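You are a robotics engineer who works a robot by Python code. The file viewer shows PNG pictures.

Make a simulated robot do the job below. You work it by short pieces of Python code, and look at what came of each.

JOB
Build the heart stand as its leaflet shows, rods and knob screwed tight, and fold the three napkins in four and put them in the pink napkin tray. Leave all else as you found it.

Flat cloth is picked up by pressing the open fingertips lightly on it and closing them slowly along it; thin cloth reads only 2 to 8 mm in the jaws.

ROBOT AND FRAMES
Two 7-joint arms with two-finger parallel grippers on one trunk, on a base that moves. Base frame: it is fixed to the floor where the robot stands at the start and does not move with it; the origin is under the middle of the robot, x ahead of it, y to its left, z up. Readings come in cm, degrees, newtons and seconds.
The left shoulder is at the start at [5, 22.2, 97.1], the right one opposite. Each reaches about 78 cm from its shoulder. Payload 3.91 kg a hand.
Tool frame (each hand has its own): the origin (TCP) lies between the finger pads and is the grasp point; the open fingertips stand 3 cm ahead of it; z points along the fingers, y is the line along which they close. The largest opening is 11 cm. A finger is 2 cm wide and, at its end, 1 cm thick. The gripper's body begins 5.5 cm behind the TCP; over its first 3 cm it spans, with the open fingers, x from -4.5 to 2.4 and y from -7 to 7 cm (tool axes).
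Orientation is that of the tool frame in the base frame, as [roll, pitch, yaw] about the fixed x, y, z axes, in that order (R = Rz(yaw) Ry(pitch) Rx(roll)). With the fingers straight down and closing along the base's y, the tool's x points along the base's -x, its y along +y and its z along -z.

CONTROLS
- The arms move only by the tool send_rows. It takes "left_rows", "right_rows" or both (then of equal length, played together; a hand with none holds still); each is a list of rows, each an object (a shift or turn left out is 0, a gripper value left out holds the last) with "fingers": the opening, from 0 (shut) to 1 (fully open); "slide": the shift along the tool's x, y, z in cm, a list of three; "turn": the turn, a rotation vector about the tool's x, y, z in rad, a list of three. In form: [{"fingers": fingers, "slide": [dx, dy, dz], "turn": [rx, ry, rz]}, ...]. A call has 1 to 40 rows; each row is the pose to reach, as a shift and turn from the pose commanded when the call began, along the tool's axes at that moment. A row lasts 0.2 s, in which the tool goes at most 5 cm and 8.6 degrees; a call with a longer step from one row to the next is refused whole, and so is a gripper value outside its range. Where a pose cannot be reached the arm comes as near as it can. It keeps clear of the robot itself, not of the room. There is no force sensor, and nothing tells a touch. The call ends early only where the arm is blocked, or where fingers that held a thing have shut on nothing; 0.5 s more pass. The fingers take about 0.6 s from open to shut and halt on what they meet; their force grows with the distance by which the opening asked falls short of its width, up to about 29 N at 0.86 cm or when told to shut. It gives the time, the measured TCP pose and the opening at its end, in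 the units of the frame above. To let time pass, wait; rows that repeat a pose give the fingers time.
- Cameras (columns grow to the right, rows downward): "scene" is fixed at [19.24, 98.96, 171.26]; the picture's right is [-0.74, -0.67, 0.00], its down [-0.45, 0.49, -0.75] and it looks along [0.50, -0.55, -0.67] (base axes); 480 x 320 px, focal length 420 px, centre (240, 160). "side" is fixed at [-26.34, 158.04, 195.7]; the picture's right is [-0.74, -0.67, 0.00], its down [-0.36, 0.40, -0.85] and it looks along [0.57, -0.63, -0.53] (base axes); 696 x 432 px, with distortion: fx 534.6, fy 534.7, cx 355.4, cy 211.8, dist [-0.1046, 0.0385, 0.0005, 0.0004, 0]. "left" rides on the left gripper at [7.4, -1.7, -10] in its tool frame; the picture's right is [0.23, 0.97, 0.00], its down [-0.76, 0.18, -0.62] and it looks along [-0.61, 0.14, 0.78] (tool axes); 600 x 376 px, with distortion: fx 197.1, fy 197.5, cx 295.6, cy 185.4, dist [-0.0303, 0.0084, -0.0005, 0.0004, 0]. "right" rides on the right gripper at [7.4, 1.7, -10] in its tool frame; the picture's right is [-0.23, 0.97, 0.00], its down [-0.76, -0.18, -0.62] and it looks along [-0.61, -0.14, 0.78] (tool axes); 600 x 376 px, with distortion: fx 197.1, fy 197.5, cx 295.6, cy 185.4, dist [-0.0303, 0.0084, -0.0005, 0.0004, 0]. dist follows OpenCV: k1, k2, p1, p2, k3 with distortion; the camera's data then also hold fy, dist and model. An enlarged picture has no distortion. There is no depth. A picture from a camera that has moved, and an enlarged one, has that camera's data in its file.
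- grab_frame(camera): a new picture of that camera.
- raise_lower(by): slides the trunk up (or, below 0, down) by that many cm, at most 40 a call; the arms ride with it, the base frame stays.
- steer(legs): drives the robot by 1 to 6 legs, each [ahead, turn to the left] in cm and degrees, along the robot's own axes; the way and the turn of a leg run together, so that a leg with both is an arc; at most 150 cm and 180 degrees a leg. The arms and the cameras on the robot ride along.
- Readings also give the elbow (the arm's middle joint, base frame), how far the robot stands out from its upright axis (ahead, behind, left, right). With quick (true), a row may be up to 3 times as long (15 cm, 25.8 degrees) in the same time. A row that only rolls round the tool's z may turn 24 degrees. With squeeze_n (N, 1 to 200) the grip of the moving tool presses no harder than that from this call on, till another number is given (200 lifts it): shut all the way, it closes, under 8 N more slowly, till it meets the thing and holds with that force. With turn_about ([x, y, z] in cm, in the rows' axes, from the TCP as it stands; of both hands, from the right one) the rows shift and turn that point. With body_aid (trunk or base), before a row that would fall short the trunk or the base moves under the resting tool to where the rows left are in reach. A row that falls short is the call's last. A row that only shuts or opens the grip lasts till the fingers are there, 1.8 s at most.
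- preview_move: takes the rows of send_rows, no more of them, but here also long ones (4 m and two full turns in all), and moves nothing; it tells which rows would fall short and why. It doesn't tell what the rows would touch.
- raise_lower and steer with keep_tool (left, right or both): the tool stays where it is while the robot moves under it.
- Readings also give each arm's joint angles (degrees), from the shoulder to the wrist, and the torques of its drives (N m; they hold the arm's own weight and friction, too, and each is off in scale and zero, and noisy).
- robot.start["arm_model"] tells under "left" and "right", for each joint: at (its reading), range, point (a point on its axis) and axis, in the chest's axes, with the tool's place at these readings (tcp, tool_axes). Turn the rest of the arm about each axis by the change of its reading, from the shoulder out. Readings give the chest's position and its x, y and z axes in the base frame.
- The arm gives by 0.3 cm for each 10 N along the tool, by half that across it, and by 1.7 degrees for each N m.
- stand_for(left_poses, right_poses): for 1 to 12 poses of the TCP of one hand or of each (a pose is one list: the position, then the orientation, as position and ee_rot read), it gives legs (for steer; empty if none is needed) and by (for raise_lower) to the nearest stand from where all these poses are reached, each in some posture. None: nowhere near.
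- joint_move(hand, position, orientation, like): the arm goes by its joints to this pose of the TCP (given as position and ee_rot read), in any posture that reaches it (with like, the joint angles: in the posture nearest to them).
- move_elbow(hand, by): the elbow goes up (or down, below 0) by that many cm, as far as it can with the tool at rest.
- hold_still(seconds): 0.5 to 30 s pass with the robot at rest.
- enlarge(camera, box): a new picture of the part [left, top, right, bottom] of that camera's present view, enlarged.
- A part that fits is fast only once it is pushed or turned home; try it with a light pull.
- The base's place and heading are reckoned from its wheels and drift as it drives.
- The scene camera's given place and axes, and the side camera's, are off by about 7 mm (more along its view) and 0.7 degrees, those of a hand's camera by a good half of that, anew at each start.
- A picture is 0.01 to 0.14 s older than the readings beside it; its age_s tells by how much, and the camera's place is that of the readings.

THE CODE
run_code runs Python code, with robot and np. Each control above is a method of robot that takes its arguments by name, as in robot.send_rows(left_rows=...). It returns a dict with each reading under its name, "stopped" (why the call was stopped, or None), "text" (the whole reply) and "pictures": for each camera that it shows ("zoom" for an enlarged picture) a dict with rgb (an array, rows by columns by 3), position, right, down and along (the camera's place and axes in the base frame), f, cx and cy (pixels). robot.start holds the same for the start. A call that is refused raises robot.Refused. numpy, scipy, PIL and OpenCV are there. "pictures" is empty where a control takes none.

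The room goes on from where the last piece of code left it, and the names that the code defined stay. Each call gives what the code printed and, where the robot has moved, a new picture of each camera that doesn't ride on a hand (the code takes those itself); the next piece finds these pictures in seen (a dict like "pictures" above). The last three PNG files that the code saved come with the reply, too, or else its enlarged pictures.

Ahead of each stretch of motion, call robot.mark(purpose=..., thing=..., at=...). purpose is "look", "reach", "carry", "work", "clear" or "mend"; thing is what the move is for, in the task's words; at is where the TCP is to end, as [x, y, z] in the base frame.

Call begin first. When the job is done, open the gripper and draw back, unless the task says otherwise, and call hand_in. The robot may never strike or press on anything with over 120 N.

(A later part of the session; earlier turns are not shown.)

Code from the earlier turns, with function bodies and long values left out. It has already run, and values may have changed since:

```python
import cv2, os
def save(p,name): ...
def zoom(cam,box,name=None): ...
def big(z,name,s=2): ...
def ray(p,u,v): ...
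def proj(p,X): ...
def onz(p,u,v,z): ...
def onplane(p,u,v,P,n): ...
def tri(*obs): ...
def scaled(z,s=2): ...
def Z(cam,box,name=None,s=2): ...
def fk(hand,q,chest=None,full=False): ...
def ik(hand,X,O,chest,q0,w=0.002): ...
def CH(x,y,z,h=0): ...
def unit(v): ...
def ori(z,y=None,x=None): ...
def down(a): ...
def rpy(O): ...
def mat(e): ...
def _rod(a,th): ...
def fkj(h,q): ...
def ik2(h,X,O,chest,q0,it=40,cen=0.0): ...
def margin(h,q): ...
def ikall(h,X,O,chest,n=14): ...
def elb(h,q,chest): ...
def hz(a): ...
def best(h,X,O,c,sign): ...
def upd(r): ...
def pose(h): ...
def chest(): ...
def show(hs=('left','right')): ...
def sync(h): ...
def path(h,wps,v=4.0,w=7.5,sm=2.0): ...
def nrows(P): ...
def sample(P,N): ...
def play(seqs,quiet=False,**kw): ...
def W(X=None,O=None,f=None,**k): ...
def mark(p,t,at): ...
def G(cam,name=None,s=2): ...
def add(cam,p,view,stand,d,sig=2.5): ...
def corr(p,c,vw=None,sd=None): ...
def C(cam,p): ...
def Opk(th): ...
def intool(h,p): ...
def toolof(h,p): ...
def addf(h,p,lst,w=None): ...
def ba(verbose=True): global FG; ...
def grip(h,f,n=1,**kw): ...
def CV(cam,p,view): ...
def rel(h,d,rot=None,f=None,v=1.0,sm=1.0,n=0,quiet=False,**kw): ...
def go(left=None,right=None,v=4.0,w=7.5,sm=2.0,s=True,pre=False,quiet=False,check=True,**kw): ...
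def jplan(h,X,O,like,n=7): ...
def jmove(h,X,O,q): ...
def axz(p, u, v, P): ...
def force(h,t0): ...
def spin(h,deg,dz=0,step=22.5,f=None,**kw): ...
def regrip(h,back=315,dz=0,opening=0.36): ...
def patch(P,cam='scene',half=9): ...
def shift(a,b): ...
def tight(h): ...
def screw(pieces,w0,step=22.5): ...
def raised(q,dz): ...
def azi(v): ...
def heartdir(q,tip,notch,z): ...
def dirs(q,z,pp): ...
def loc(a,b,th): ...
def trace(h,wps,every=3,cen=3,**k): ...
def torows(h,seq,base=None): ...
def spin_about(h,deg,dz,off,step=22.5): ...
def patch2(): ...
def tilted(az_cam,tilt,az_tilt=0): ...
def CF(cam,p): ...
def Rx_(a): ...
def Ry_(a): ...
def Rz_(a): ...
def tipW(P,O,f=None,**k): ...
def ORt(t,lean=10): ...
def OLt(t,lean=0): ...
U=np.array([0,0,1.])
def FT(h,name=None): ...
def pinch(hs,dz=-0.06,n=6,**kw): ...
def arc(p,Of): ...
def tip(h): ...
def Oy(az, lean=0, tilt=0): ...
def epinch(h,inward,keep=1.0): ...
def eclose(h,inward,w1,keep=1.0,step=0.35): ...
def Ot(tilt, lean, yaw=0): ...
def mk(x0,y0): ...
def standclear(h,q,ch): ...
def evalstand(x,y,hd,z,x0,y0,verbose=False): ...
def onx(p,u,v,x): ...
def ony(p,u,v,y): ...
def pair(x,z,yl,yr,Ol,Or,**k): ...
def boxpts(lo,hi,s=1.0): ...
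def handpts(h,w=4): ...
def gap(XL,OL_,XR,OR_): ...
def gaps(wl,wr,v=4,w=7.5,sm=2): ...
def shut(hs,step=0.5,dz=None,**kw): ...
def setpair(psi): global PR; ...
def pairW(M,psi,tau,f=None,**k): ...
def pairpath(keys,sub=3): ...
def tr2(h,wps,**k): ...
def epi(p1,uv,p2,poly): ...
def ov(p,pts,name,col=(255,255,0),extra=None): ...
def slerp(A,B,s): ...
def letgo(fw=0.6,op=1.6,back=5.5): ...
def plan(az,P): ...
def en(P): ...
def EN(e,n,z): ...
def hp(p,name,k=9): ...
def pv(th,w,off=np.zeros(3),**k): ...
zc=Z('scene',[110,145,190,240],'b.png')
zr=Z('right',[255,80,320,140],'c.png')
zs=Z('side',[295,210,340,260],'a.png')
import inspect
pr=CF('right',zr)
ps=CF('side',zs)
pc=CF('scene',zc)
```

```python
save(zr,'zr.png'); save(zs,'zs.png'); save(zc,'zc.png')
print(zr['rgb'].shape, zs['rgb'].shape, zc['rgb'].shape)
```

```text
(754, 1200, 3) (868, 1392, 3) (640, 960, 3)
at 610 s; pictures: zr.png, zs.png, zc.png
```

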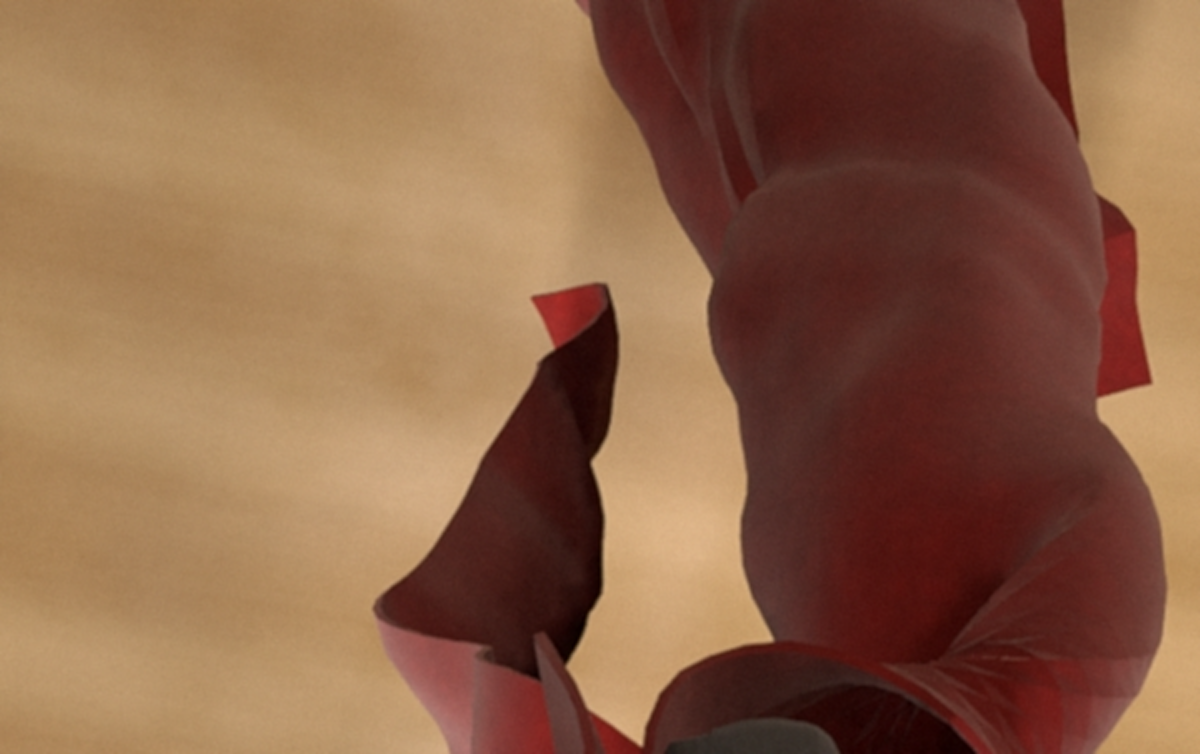

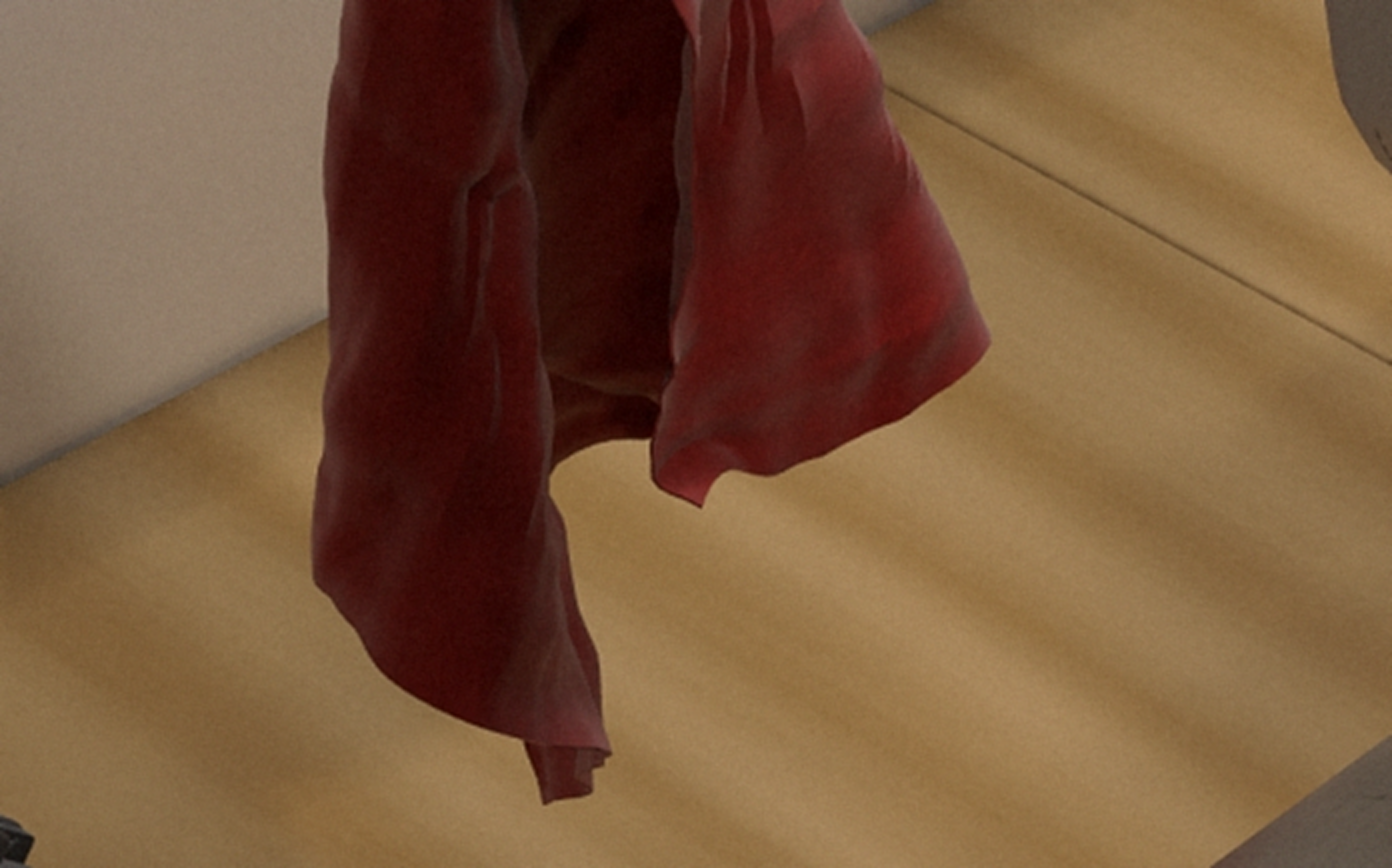

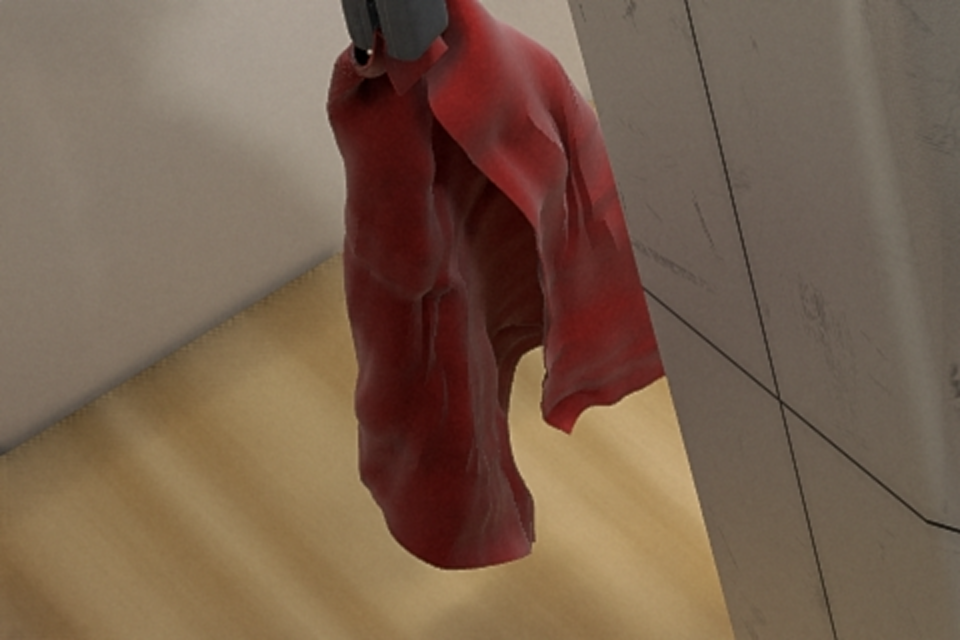

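```python
scene_edge=[(430,100),(470,160),(520,210),(537,228),(541,280),(545,330),(544,380),(543,415)]
right_edge=[(605,285),(600,315),(540,363),(485,455),(440,540),(377,608),(480,648)]
for uv in [(692,60),(692,100),(690,200),(680,280),(672,350),(660,420),(653,480)]:
    print(uv, epi(ps,uv,pc,scene_edge), epi(ps,uv,pr,right_edge))
scene_low=[(570,434),(580,413),(590,405),(612,404),(640,390),(665,377)]
right_low=[(532,297),(557,348),(610,400),(592,460),(603,520),(600,600),(565,660)]
for uv in [(715,485),(730,470),(775,475),(830,452),(900,420),(990,343)]:
    print(uv, epi(ps,uv,pc,scene_low), epi(ps,uv,pr,right_low))
```

```text
(692, 60) (array([ 74.79,  61.72, 106.72]), np.float64(0.01), array([538., 237.])) (array([ 74.48,  62.04, 107.  ]), np.float64(0.02), array([377., 608.]))
(692, 100) (array([ 74.71,  61.85, 105.96]), np.float64(0.0), array([539., 257.])) (array([ 74.61,  61.94, 106.06]), np.float64(0.0), array([401., 582.]))
(690, 200) (array([ 74.68,  62.06, 103.93]), np.float64(0.0), array([543., 304.])) (array([ 74.92,  61.82, 103.7 ]), np.float64(0.0), array([457., 508.]))
(680, 280) (array([ 75.22,  61.9 , 101.85]), np.float64(0.01), array([545., 337.])) (array([ 75.17,  61.96, 101.91]), np.float64(0.01), array([496., 436.]))
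(672, 350) (array([ 75.4 ,  62.03, 100.3 ]), np.float64(0.0), array([544., 368.])) (array([ 75.39,  62.05, 100.3 ]), np.float64(0.01), array([529., 382.]))
(660, 420) (array([75.92, 61.96, 98.45]), np.float64(0.0), array([544., 396.])) (array([75.78, 62.07, 98.58]), np.float64(0.01), array([571., 338.]))
(653, 480) (array([76.62, 61.65, 96.64]), np.float64(0.06), array([543., 415.])) (array([76.08, 62.08, 97.09]), np.float64(0.0), array([602., 303.]))
(715, 485) (array([76.47, 60.16, 95.79]), np.float64(0.0), array([583., 411.])) (array([76.24, 60.36, 96.  ]), np.float64(0.0), array([605., 417.]))
(730, 470) (array([76.13, 60.07, 96.25]), np.float64(0.0), array([590., 405.])) (array([76.17, 60.04, 96.21]), np.float64(0.0), array([596., 446.]))
(775, 475) (array([76.06, 58.98, 95.6 ]), np.float64(0.0), array([617., 402.])) (array([76.35, 58.71, 95.33]), np.float64(0.01), array([603., 523.]))
(830, 452) (array([75.77, 57.81, 95.66]), np.float64(0.0), array([647., 386.])) (array([76.31, 57.29, 95.14]), np.float64(0.01), array([590., 617.]))
(900, 420) (array([74.02, 57.94, 97.4 ]), np.float64(0.25), array([665., 377.])) (array([75.85, 56.33, 95.38]), np.float64(0.38), array([565., 660.]))
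(990, 343) (array([ 69.12,  60.89, 103.1 ]), np.float64(0.7), array([665., 377.])) (array([75.35, 55.74, 96.47]), np.float64(1.48), array([565., 660.]))
at 610 s; pictures: none, as the robot has not moved
```

```python
HT=np.array([75.0,63.0,115.0])
wr=[tipW(np.array([77,64,115.])+(HT-np.array([77,64,115.]))*s_,down(110+295*s_),n=2.4,w=99) for s_ in np.linspace(0,1,8)[1:]]
trace('right',wr,every=2,sm=2)
tr2('right',wr)
azf=65
OLc=Rz_(azf-90)@Ot(0,58)
Bp=HT+np.array([-2.6,0.2,-18.2])
dirv=np.array([np.cos(np.radians(azf)),np.sin(np.radians(azf)),0])
wl=[tipW(Bp+13*dirv+2.5*U,OLc,2.8/11,n=14)]
trace('left',wl+[tipW(Bp-1.5*dirv,OLc)],every=2)
gaps(wl,wr)
```

```text
1 [ 77.04  63.86 117.88] [ 132.   27. -109.   82.  127.  -98.  120.] 0.0 [ 59.  42. 132.]
3 [ 76.78  63.85 117.97] [ 130.   28. -104.   83.  124. -100.   92.] 0.0 [ 60.  41. 131.]
5 [ 76.53  63.77 118.  ] [ 127.   29. -100.   84.  122. -102.   59.] 0.0 [ 60.  41. 130.]
7 [ 76.29  63.65 118.  ] [ 126.   30.  -97.   85.  120. -104.   26.] 0.0 [ 61.  41. 129.]
9 [ 76.06  63.53 118.  ] [ 124.   30.  -95.   85.  119. -105.   -8.] 0.0 [ 61.  40. 129.]
11 [ 75.82  63.41 118.  ] [ 123.   31.  -93.   86.  118. -105.  -42.] 0.0 [ 61.  40. 128.]
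13 [ 75.59  63.29 118.  ] [ 123.   31.  -92.   87.  118. -106.  -76.] 0.0 [ 61.  40. 128.]
15 [ 75.35  63.18 118.  ] [ 122.   32.  -91.   87.  118. -106. -111.] 0.0 [ 61.  40. 128.]
17 [ 75.12  63.06 118.  ] [ 122.   32.  -90.   88.  117. -107. -145.] 0.0 [ 61.  40. 128.]
19 [ 75.  63. 118.] [ 122.   32.  -90.   88.  117. -107. -162.] 0.0 [ 61.  39. 128.]
right stand clearance 21.8 end q [ 122.   32.  -90.   88.  117. -107. -162.] 0.0
1 [ 72.18  82.18 100.91] [ 95.  51. -97. 111. -53.  47. -49.] 0.0 [ 55. 120. 115.]
3 [ 73.01  81.58 100.91] [ 93.  49. -95. 107. -50.  50. -54.] 0.0 [ 56. 119. 115.]
5 [ 73.99  80.88 100.9 ] [ 91.  45. -93. 102. -47.  53. -59.] 0.0 [ 57. 118. 114.]
7 [ 74.96  80.18 100.9 ] [ 89.  42. -91.  97. -45.  57. -64.] 0.0 [ 58. 116. 113.]
9 [ 75.93  79.48 100.9 ] [ 87.  39. -90.  91. -43.  61. -68.] 0.0 [ 60. 115. 113.]
11 [ 76.9   78.78 100.9 ] [ 86.  35. -88.  85. -41.  66. -73.] 0.0 [ 61. 113. 112.]
13 [ 77.88  78.08 100.89] [ 85.  31. -87.  78. -40.  70. -77.] 0.0 [ 62. 112. 112.]
15 [ 78.48  76.83 100.77] [ 85.  27. -87.  73. -38.  74. -80.] 0.0 [ 63. 110. 111.]
17 [76.09 71.12 99.72] [ 84.  21. -88.  77. -40.  66. -76.] 0.0 [ 64. 107. 111.]
19 [73.29 65.11 98.57] [ 83.  15. -90.  79. -43.  58. -71.] 0.0 [ 65. 104. 110.]
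20 [72.84 64.15 98.39] [ 83.  14. -90.  79. -43.  57. -70.] 0.0 [ 65. 103. 110.]
gaps [np.float64(14.5), np.float64(14.8), np.float64(14.6), np.float64(14.1), np.float64(14.3), np.float64(13.8), np.float64(14.1), np.float64(14.9), np.float64(15.4), np.float64(15.5), np.float64(14.9), np.float64(14.0), np.float64(13.3), np.float64(13.4), np.float64(13.3), np.float64(13.4), np.float64(14.1), np.float64(14.8), np.float64(14.8)]
at 610 s; pictures: none, as the robot has not moved
```

```python
HT=np.array([76.0,64.0,115.0]); H0=tip('right') if False else np.array([77.,63.9,115.])
wr=[tipW(H0+(HT-H0)*s_,down(110+292*s_),n=2.5,w=99) for s_ in np.linspace(0,1,8)[1:]]
azf=62
OLc=Rz_(azf-90)@Ot(0,58)
Bp=HT+np.array([-2.6,0.3,-18.2])
dirv=np.array([np.cos(np.radians(azf)),np.sin(np.radians(azf)),0])
wl=[tipW(Bp+15*dirv+1.5*U,OLc,2.8/11,n=11),tipW(Bp+10.5*dirv+1.0*U,OLc,2.8/11,n=6.5)]
# rows of the right hand: check they are pure enough rolls
mark('reach','second corner of the red napkin',list(Bp+10.5*dirv+U-3*OLc[:,2]))
try:
    r=go(left=wl,right=wr,sm=2)
except Exception as e:
    print('ERR',str(e)[:600])
```

```text
left [79.52, 75.81, 99.39] [-180.0, -58.1, -118.1] w 2.64 q [83.8, 20.9, -87.6, 63.8, -37.4, 78.6, -85.7] tq [14.97, 1.07, 4.69, -0.79, 0.9, -0.09, -0.09] elb [63.8, 107.0, 110.8]
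right [76.11, 63.97, 117.98] [-179.9, -0.3, 42.2] w 0.21 q [118.7, 29.7, -86.5, 85.1, 114.4, -108.6, -159.0] tq [10.76, -1.41, 5.61, -1.76, 0.05, -0.03, 0.02] elb [62.3, 40.6, 126.8]
t 614.5 stopped None base [32.07, 74.83, 2.7] chest [32.04, 74.39, 113.85]
left err [-0.   -0.01  0.  ] [-0.09  0.05 -0.1 ]
right err [ 0.11 -0.03 -0.02] [ 0.28 -0.16  0.2 ]
at 615 s; pictures: scene, side
```

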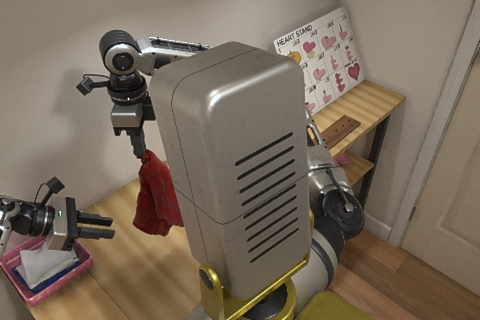

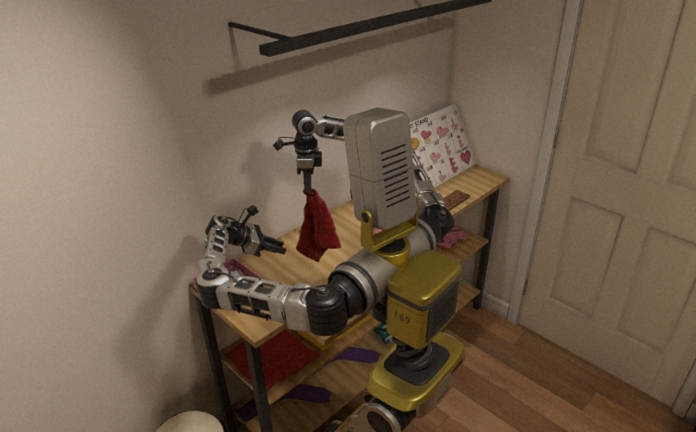

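```python
robot.hold_still(seconds=0.5) if False else None
gl=G('left','gl.png')
zs=Z('side',[260,185,376,272],'zs.png')
zr=Z('right',[230,40,380,180],'zr.png')
```

```text
at 617 s; pictures: gl.png, zs.png, zr.png
```

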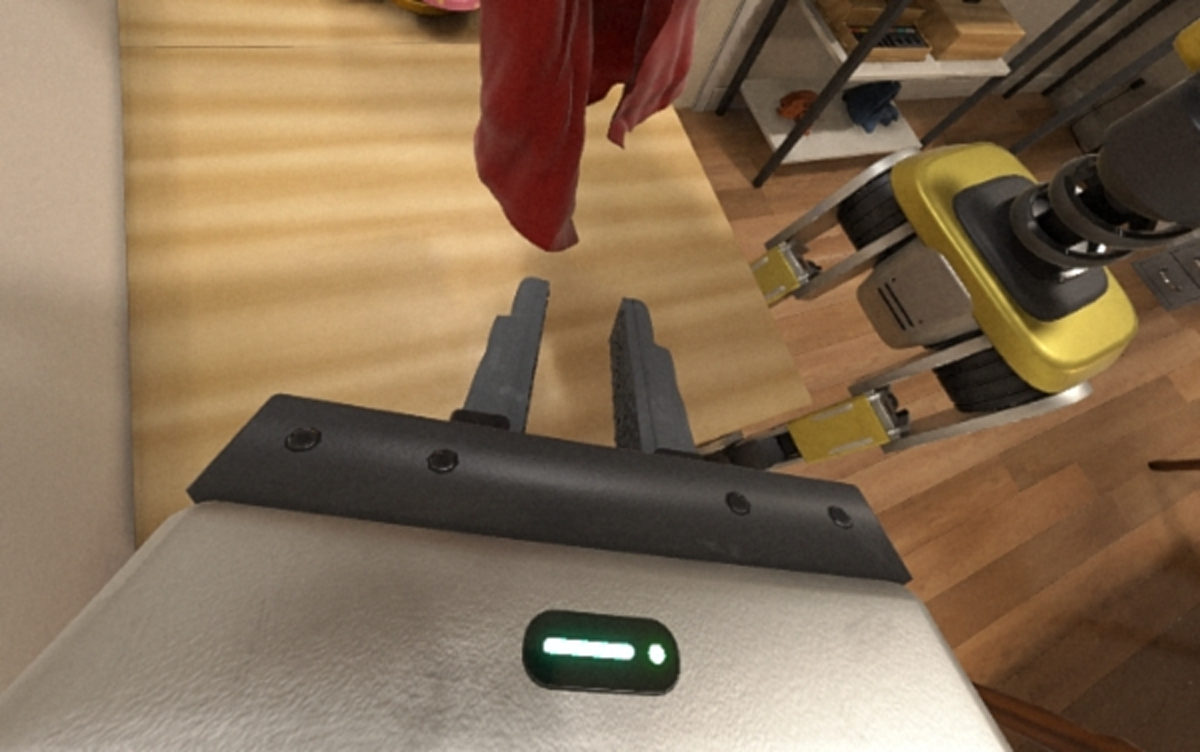

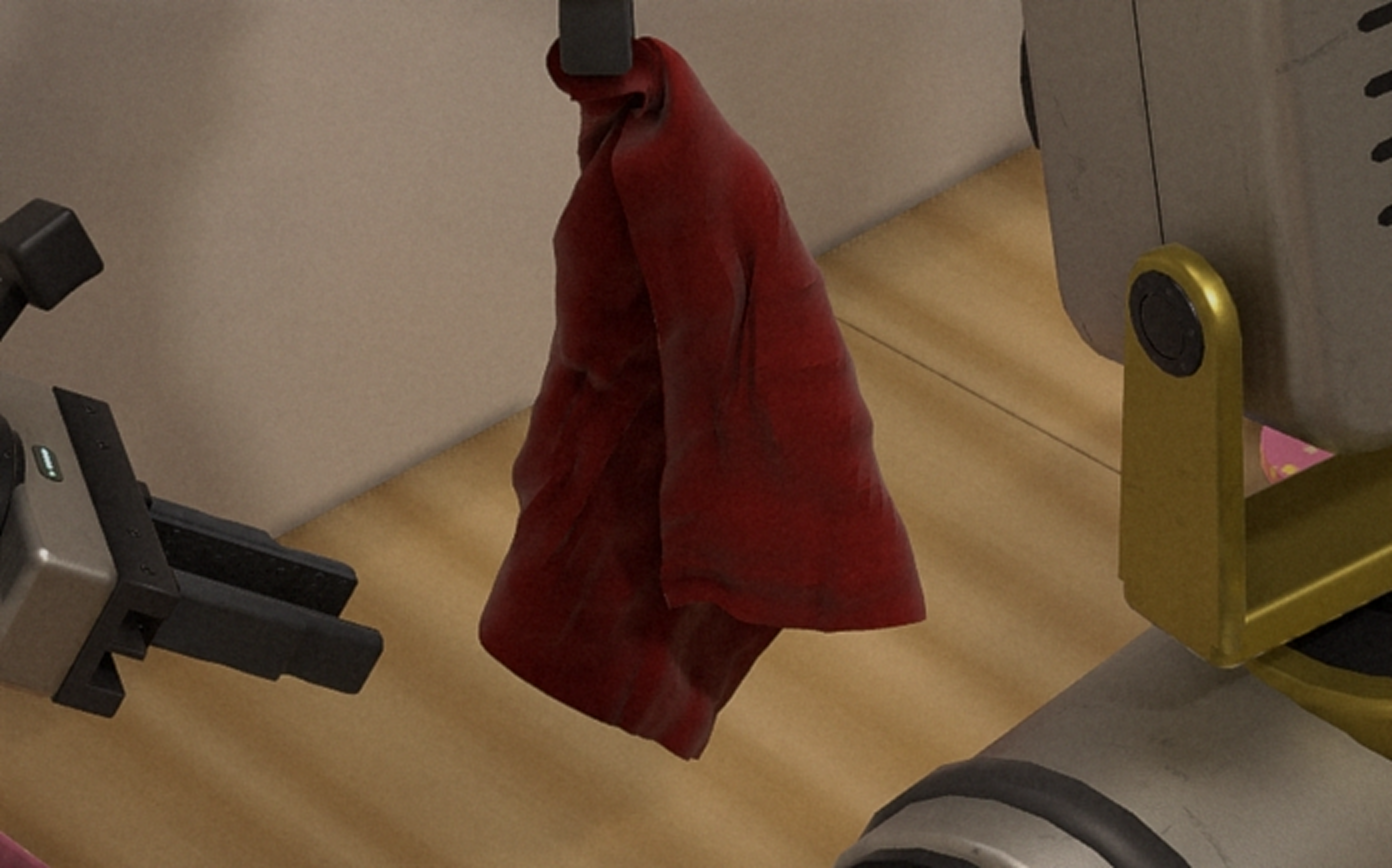

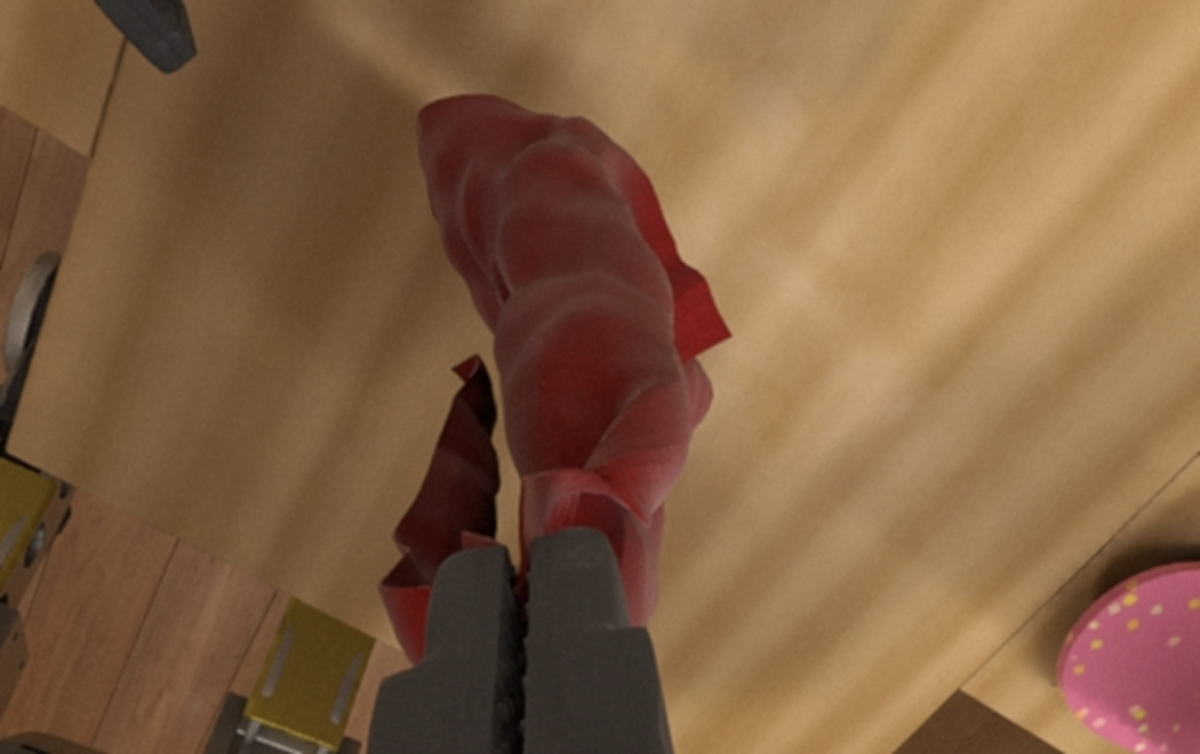

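```python
zl=Z('left',[245,0,385,100],'zl.png')
zr=Z('right',[255,75,335,150],'zr.png')
zs=Z('side',[295,215,355,262],'zs.png')
```

```text
at 617 s; pictures: zl.png, zr.png, zs.png
```

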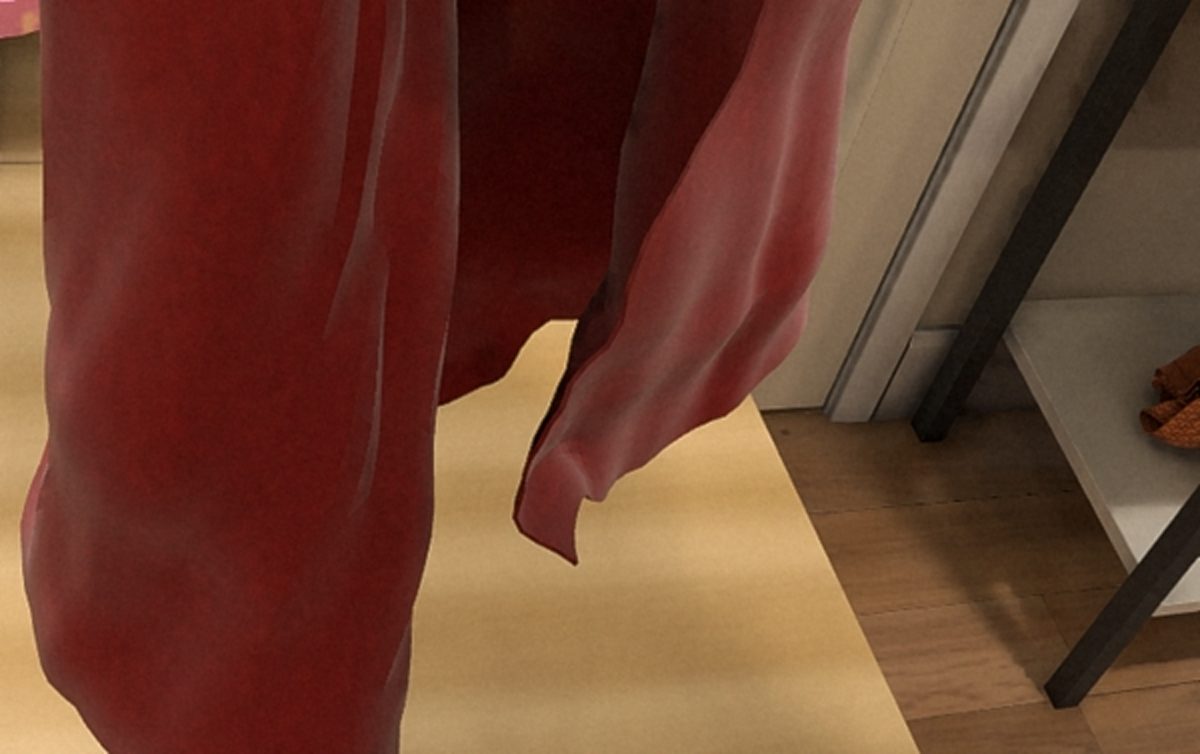

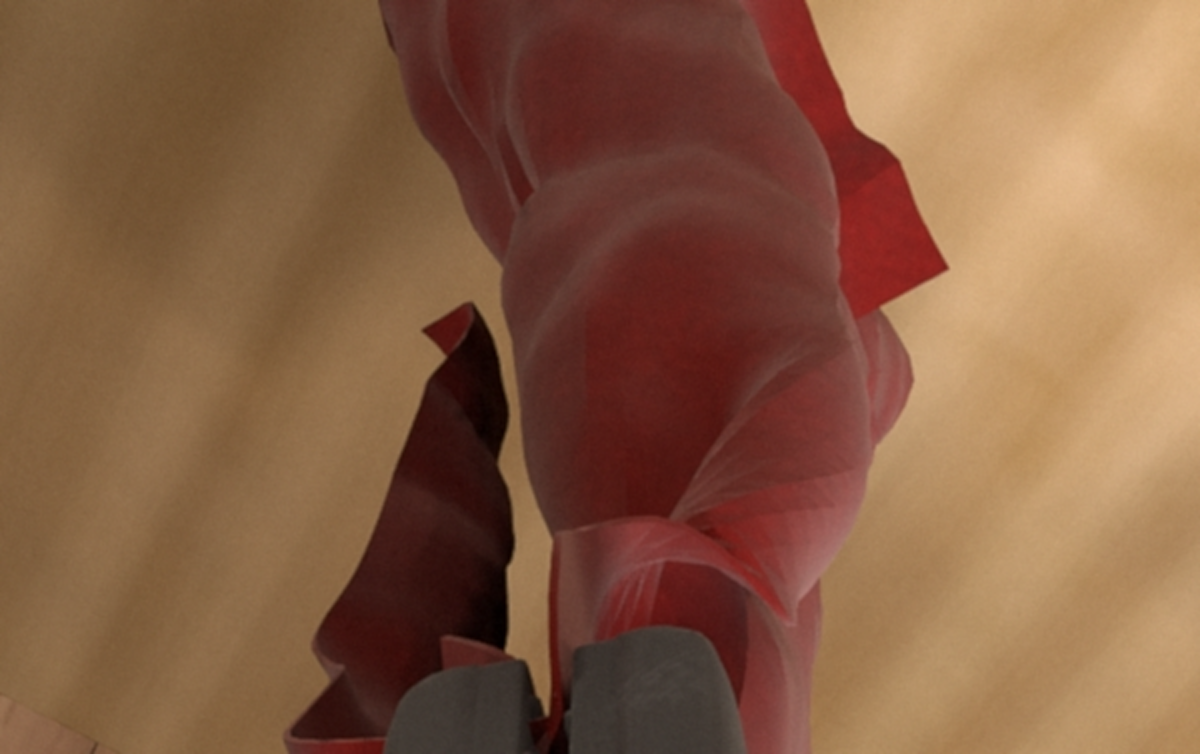

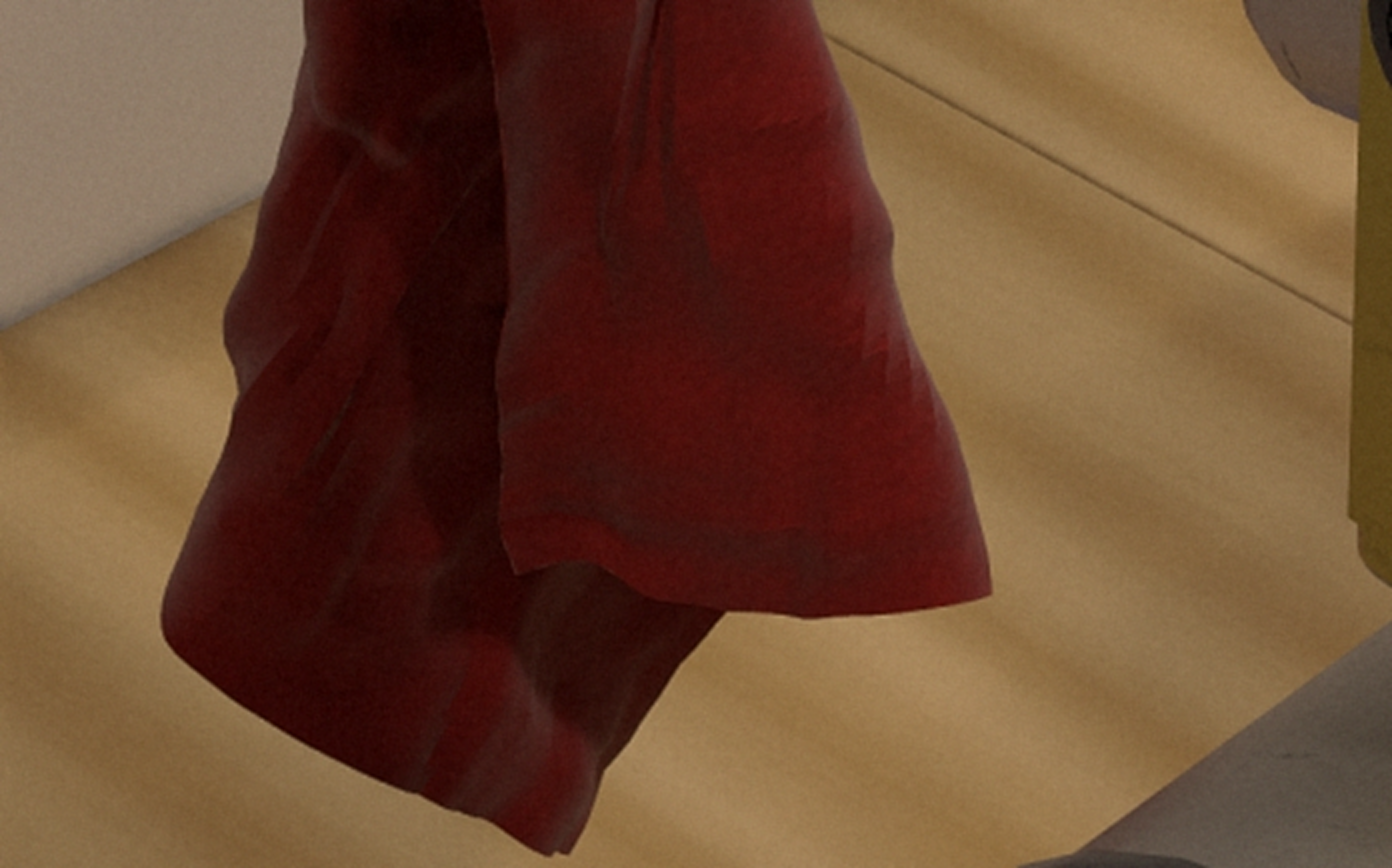

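```python
pl=CF('left',zl); pr=CF('right',zr); ps=CF('side',zs)
Bt,e=tri((pl,576,565),(pr,422,330),(ps,517,573)); print('tip',Bt,e, tri((pl,576,565),(ps,517,573)))
Bk,e=tri((pl,514,517),(pr,472,303),(ps,499,522)); print('kink',Bk,e, tri((pl,514,517),(ps,499,522)))
s_edge=[(485,0),(500,120),(510,290),(497,380),(499,522)]
s_low=[(517,573),(560,563),(595,563),(650,598),(725,611),(810,618),(900,612),(992,595)]
def loc(P): 
    d=np.array(P)-Bt; lat=np.array([-dirv[1],dirv[0],0]); return np.array([-d@dirv,d@lat,P[2]]).round(2)
for uv in [(528,468),(560,405),(575,375),(620,320),(640,250),(700,140),(742,70)]:
    q=epi(pl,uv,ps,s_edge); print('edge',uv,q,loc(q[0]))
for uv in [(577,520),(585,496),(600,500),(625,473),(690,432),(725,415),(780,365),(805,320)]:
    q=epi(pl,uv,ps,s_low); print('low',uv,q,loc(q[0]))
print('left tip',loc(tip('left')))
# body silhouette next to the gap
for uv in [(458,100),(455,250),(440,400),(432,540),(412,610)]:
    o,d=ray(pl,*uv)
    print(uv,[loc(o+d*((z-o[2])/d[2])) for z in (103,100,97,94)])
```

```text
tip [72.81 65.24 96.95] [0.06 0.09 0.13] (array([72.77, 65.2 , 96.95]), array([0.09, 0.09]))
kink [73.68 64.79 97.38] [0.05 0.08 0.1 ] (array([73.64, 64.75, 97.38]), array([0.06, 0.06]))
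edge (528, 468) (array([73.58, 64.73, 97.99]), np.float64(0.01), array([499., 498.])) [ 0.09 -0.92 97.99]
edge (560, 405) (array([73.44, 64.82, 98.93]), np.float64(0.0), array([498., 458.])) [ 0.08 -0.75 98.93]
edge (575, 375) (array([73.38, 64.86, 99.36]), np.float64(0.01), array([498., 439.])) [ 0.07 -0.68 99.36]
edge (620, 320) (array([ 73.12,  65.06, 100.13]), np.float64(0.01), array([497., 414.])) [  0.02  -0.36 100.13]
edge (640, 250) (array([ 73.12,  65.01, 100.9 ]), np.float64(0.01), array([498., 374.])) [  0.06  -0.38 100.9 ]
edge (700, 140) (array([ 72.83,  65.06, 102.02]), np.float64(0.01), array([505., 327.])) [  0.15  -0.1  102.02]
edge (742, 70) (array([ 72.64,  65.11, 102.66]), np.float64(0.01), array([508., 302.])) [  0.2    0.09 102.66]
low (577, 520) (array([72.53, 64.63, 97.01]), np.float64(0.0), array([548., 566.])) [ 0.67 -0.04 97.01]
low (585, 496) (array([72.23, 64.23, 97.  ]), np.float64(0.0), array([577., 563.])) [ 1.17  0.04 97.  ]
low (600, 500) (array([72.17, 64.51, 97.17]), np.float64(0.0), array([567., 563.])) [ 0.95  0.22 97.17]
low (625, 473) (array([70.81, 63.05, 96.18]), np.float64(0.0), array([686., 604.])) [ 2.88  0.74 96.18]
low (690, 432) (array([69.58, 62.62, 96.36]), np.float64(0.0), array([754., 613.])) [ 3.83  1.62 96.36]
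low (725, 415) (array([69.04, 62.59, 96.56]), np.float64(0.0), array([778., 615.])) [ 4.11  2.08 96.56]
low (780, 365) (array([67.89, 61.99, 96.79]), np.float64(0.01), array([850., 615.])) [ 5.18  2.82 96.79]
low (805, 320) (array([67.13, 61.25, 96.88]), np.float64(0.01), array([913., 610.])) [ 6.19  3.14 96.88]
left tip [-9.93 -0.96 97.8 ]
(458, 100) [array([ -2.18,  -2.6 , 103.  ]), array([  3.13,  -2.64, 100.  ]), array([ 8.44, -2.68, 97.  ]), array([13.75, -2.71, 94.  ])]
(455, 250) [array([ -4.08,  -2.4 , 103.  ]), array([  0.55,  -2.36, 100.  ]), array([ 5.19, -2.32, 97.  ]), array([ 9.83, -2.28, 94.  ])]
(440, 400) [array([ -5.85,  -2.3 , 103.  ]), array([ -1.84,  -2.23, 100.  ]), array([ 2.17, -2.16, 97.  ]), array([ 6.18, -2.09, 94.  ])]
(432, 540) [array([ -7.34,  -2.17, 103.  ]), array([ -3.86,  -2.06, 100.  ]), array([-0.38, -1.94, 97.  ]), array([ 3.1 , -1.83, 94.  ])]
(412, 610) [array([ -8.08,  -2.23, 103.  ]), array([ -4.86,  -2.14, 100.  ]), array([-1.64, -2.05, 97.  ]), array([ 1.57, -1.95, 94.  ])]
at 617 s; pictures: none, as the robot has not moved
```

```python
azf=70
OLc=Rz_(azf-90)@Ot(0,58)
dirv=np.array([np.cos(np.radians(azf)),np.sin(np.radians(azf)),0]); latv=np.array([-dirv[1],dirv[0],0])
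def LP(d,l,z): 
    P=Bt-d*dirv+l*latv; P[2]=z; return P
wl=[tipW(LP(-5,0.25,97.5),OLc,3.1/11,v=2.5),tipW(LP(-0.7,0.05,96.9),OLc,v=1.5)]
mark('reach','second corner of the red napkin',list(LP(1.9,0.05,96.55)-3*OLc[:,2]))
r=go(left=wl,sm=1.5)
zl=Z('left',[235,60,375,200],'zl.png')
zr=Z('right',[240,60,340,160],'zr.png')
```

```text
left [73.86, 68.31, 98.51] [-179.6, -58.1, -110.6] w 2.94 q [84.0, 21.9, -91.6, 85.2, -42.2, 53.9, -70.0] tq [13.7, 0.58, 5.11, -1.01, 0.62, -0.47, -0.06] elb [63.6, 107.5, 110.9]
t 618.7 stopped None base [32.07, 74.83, 2.7] chest [32.04, 74.38, 113.9]
left err [-0.01  0.    0.02] [-0.17 -0.16 -0.26]
at 620 s; pictures: scene, side, zl.png, zr.png
```

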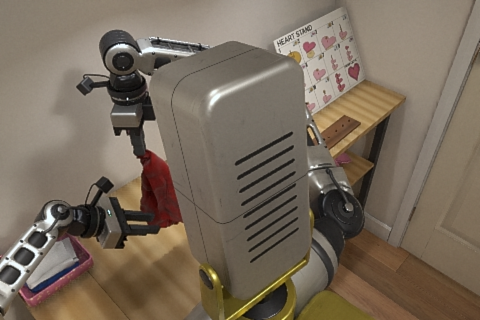

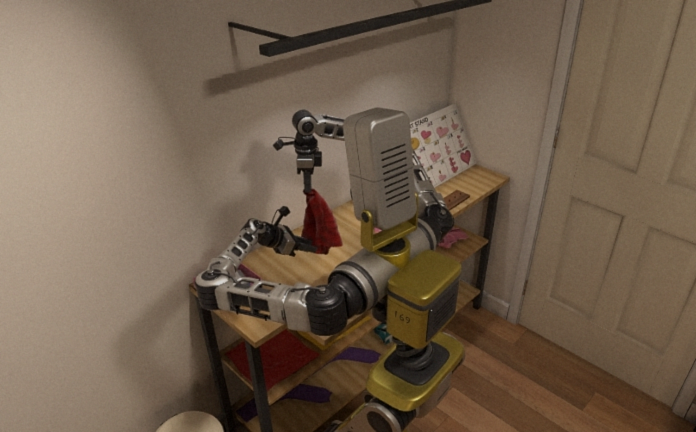

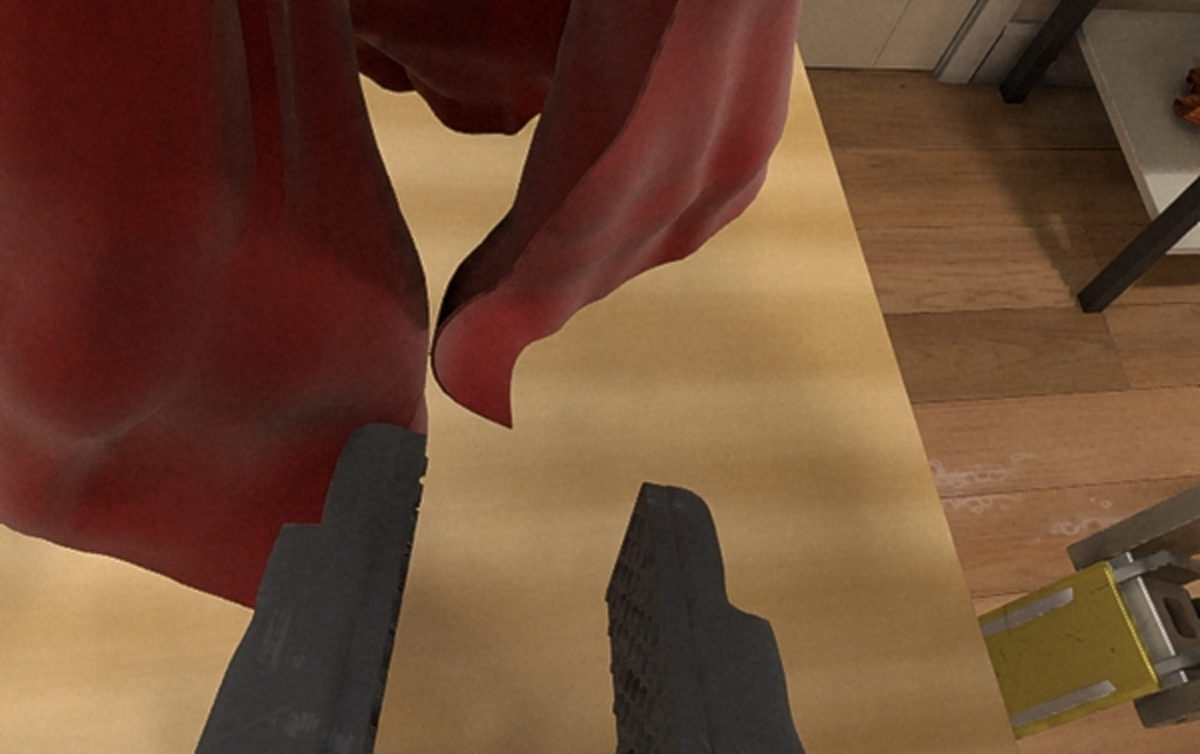

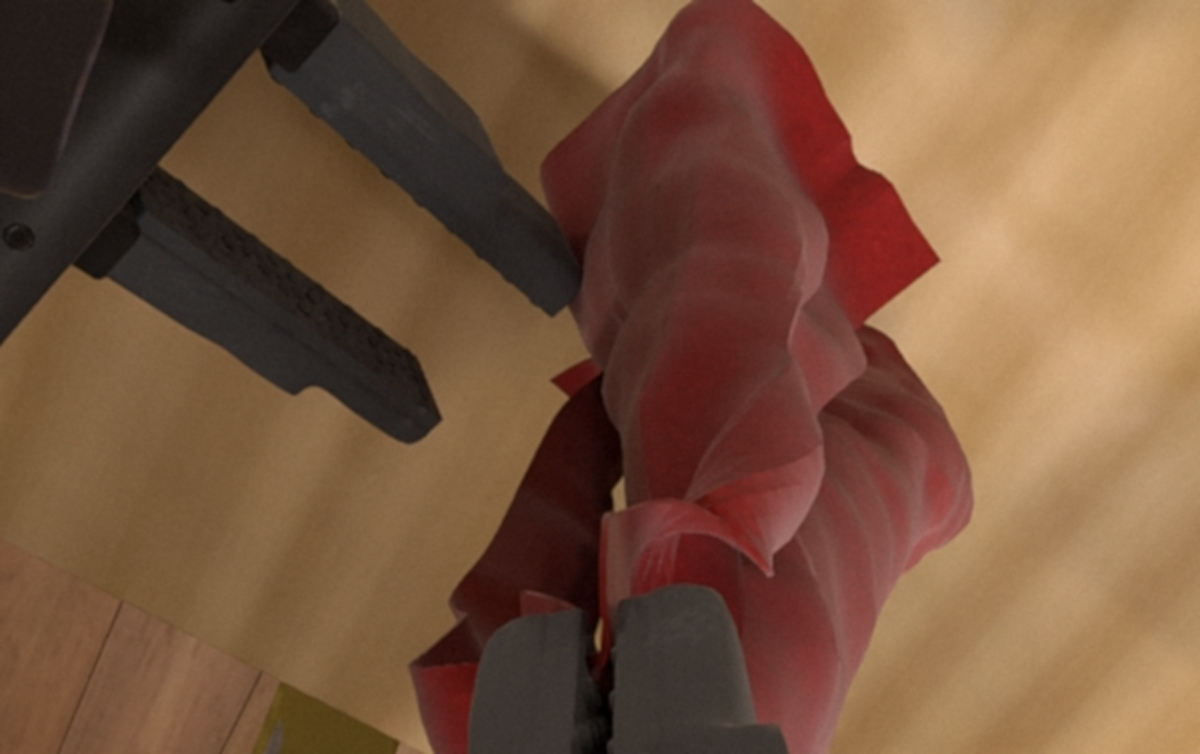

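```python
zs=Z('side',[295,215,355,262],'zs.png')
zc=Z('scene',[120,180,195,245],'zc.png')
pl=CF('left',zl); pr=CF('right',zr); ps=CF('side',zs); pc=CF('scene',zc)
def loc(P):
    d=np.array(P)-Bt; return np.array([-d@dirv,d@latv,P[2]]).round(2)
B2,e=tri((pl,512,428),(pr,552,380)); print(B2,e,loc(B2))
print('left tip',loc(tip('left')))
for uv in [(433,352),(470,300),(500,288),(440,310),(470,255),(520,190)]:
    o,d=ray(pl,*uv)
    print(uv,[loc(o+d*((z-o[2])/d[2])) for z in (99,98,97)])
```

```text
[72.82 64.24 96.57] [0.1 0.1] [ 0.94 -0.35 96.57]
left tip [-0.69  0.07 96.92]
(433, 352) [array([ 0.31, -1.61, 99.  ]), array([ 1.01, -1.63, 98.  ]), array([ 1.72, -1.64, 97.  ])]
(470, 300) [array([ 1.22, -1.26, 99.  ]), array([ 2.01, -1.25, 98.  ]), array([ 2.8 , -1.23, 97.  ])]
(500, 288) [array([ 1.52, -0.9 , 99.  ]), array([ 2.33, -0.85, 98.  ]), array([ 3.14, -0.81, 97.  ])]
(440, 310) [array([ 0.96, -1.62, 99.  ]), array([ 1.73, -1.64, 98.  ]), array([ 2.49, -1.66, 97.  ])]
(470, 255) [array([ 1.93, -1.36, 99.  ]), array([ 2.78, -1.36, 98.  ]), array([ 3.63, -1.35, 97.  ])]
(520, 190) [array([ 3.2 , -0.84, 99.  ]), array([ 4.16, -0.79, 98.  ]), array([ 5.12, -0.75, 97.  ])]
at 620 s; pictures: zs.png, zc.png
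```

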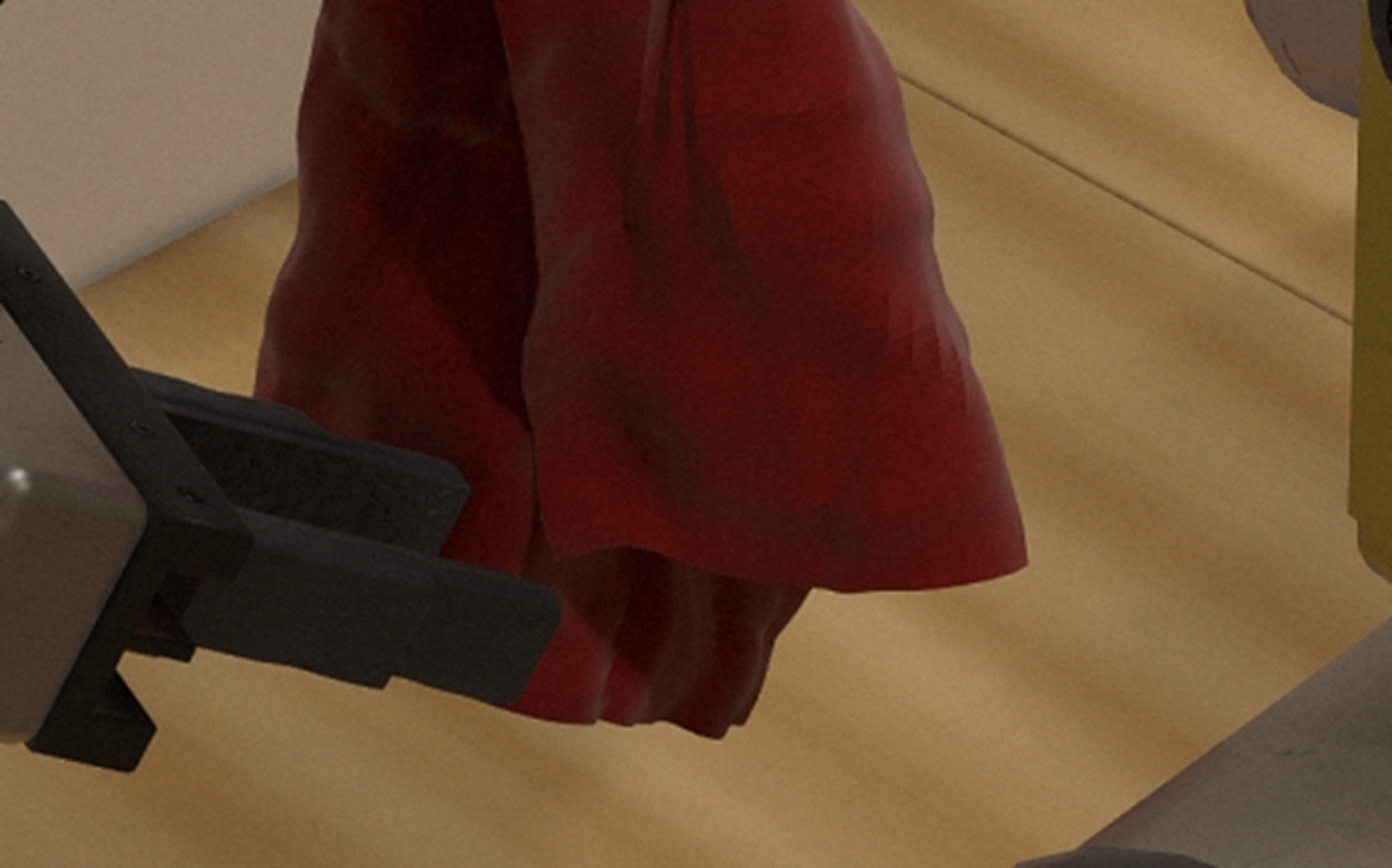

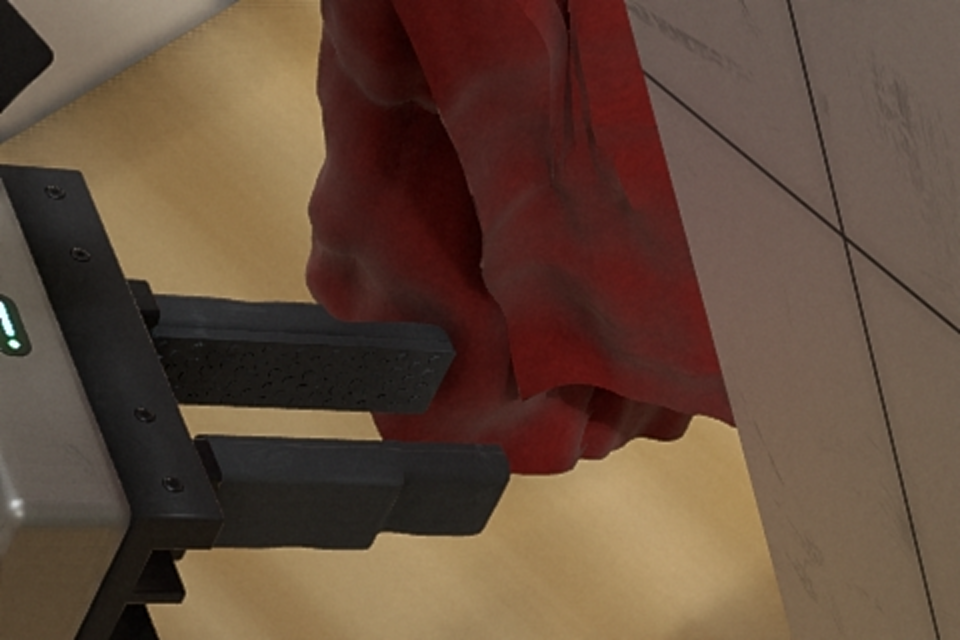

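```python
wl=[tipW(LP(-2.2,1.0,97.6),OLc,v=1.2),tipW(LP(-2.0,0.9,100.6),OLc,v=1.5)]
mark('mend','second corner of the red napkin',list(LP(-2.0,0.9,100.6)-3*OLc[:,2]))
r=go(left=wl,sm=1.5)
```

```text
left [73.49, 69.83, 102.24] [179.6, -57.9, -109.5] w 2.94 q [87.8, 25.1, -89.8, 88.6, -41.2, 56.0, -66.0] tq [13.29, 0.83, 5.36, -1.26, 0.69, -0.43, -0.13] elb [63.1, 109.1, 112.8]
t 621.3 stopped None base [32.07, 74.83, 2.7] chest [32.04, 74.39, 113.9]
left err [-0.03  0.01  0.05] [0.17 0.17 0.16]
at 622 s; pictures: scene, side
```

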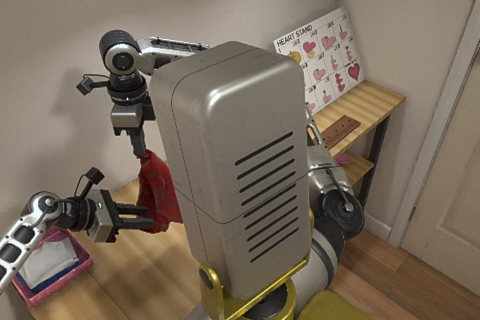

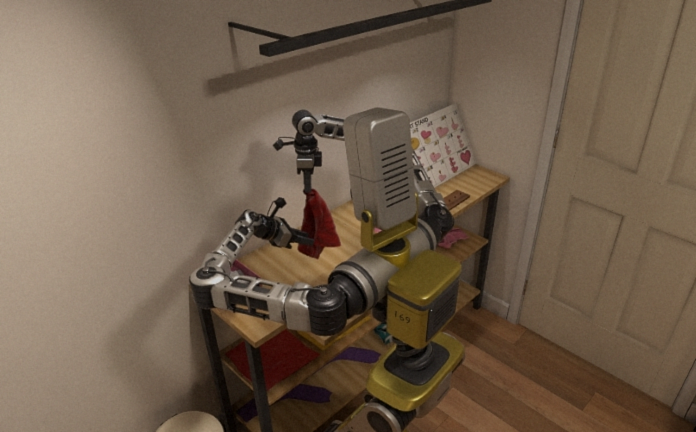

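```python
zl=Z('left',[235,60,375,200],'zl.png')
zr=Z('right',[240,60,340,160],'zr.png')
zs=Z('side',[295,215,355,262],'zs.png')
```

```text
at 624 s; pictures: zl.png, zr.png, zs.png
```

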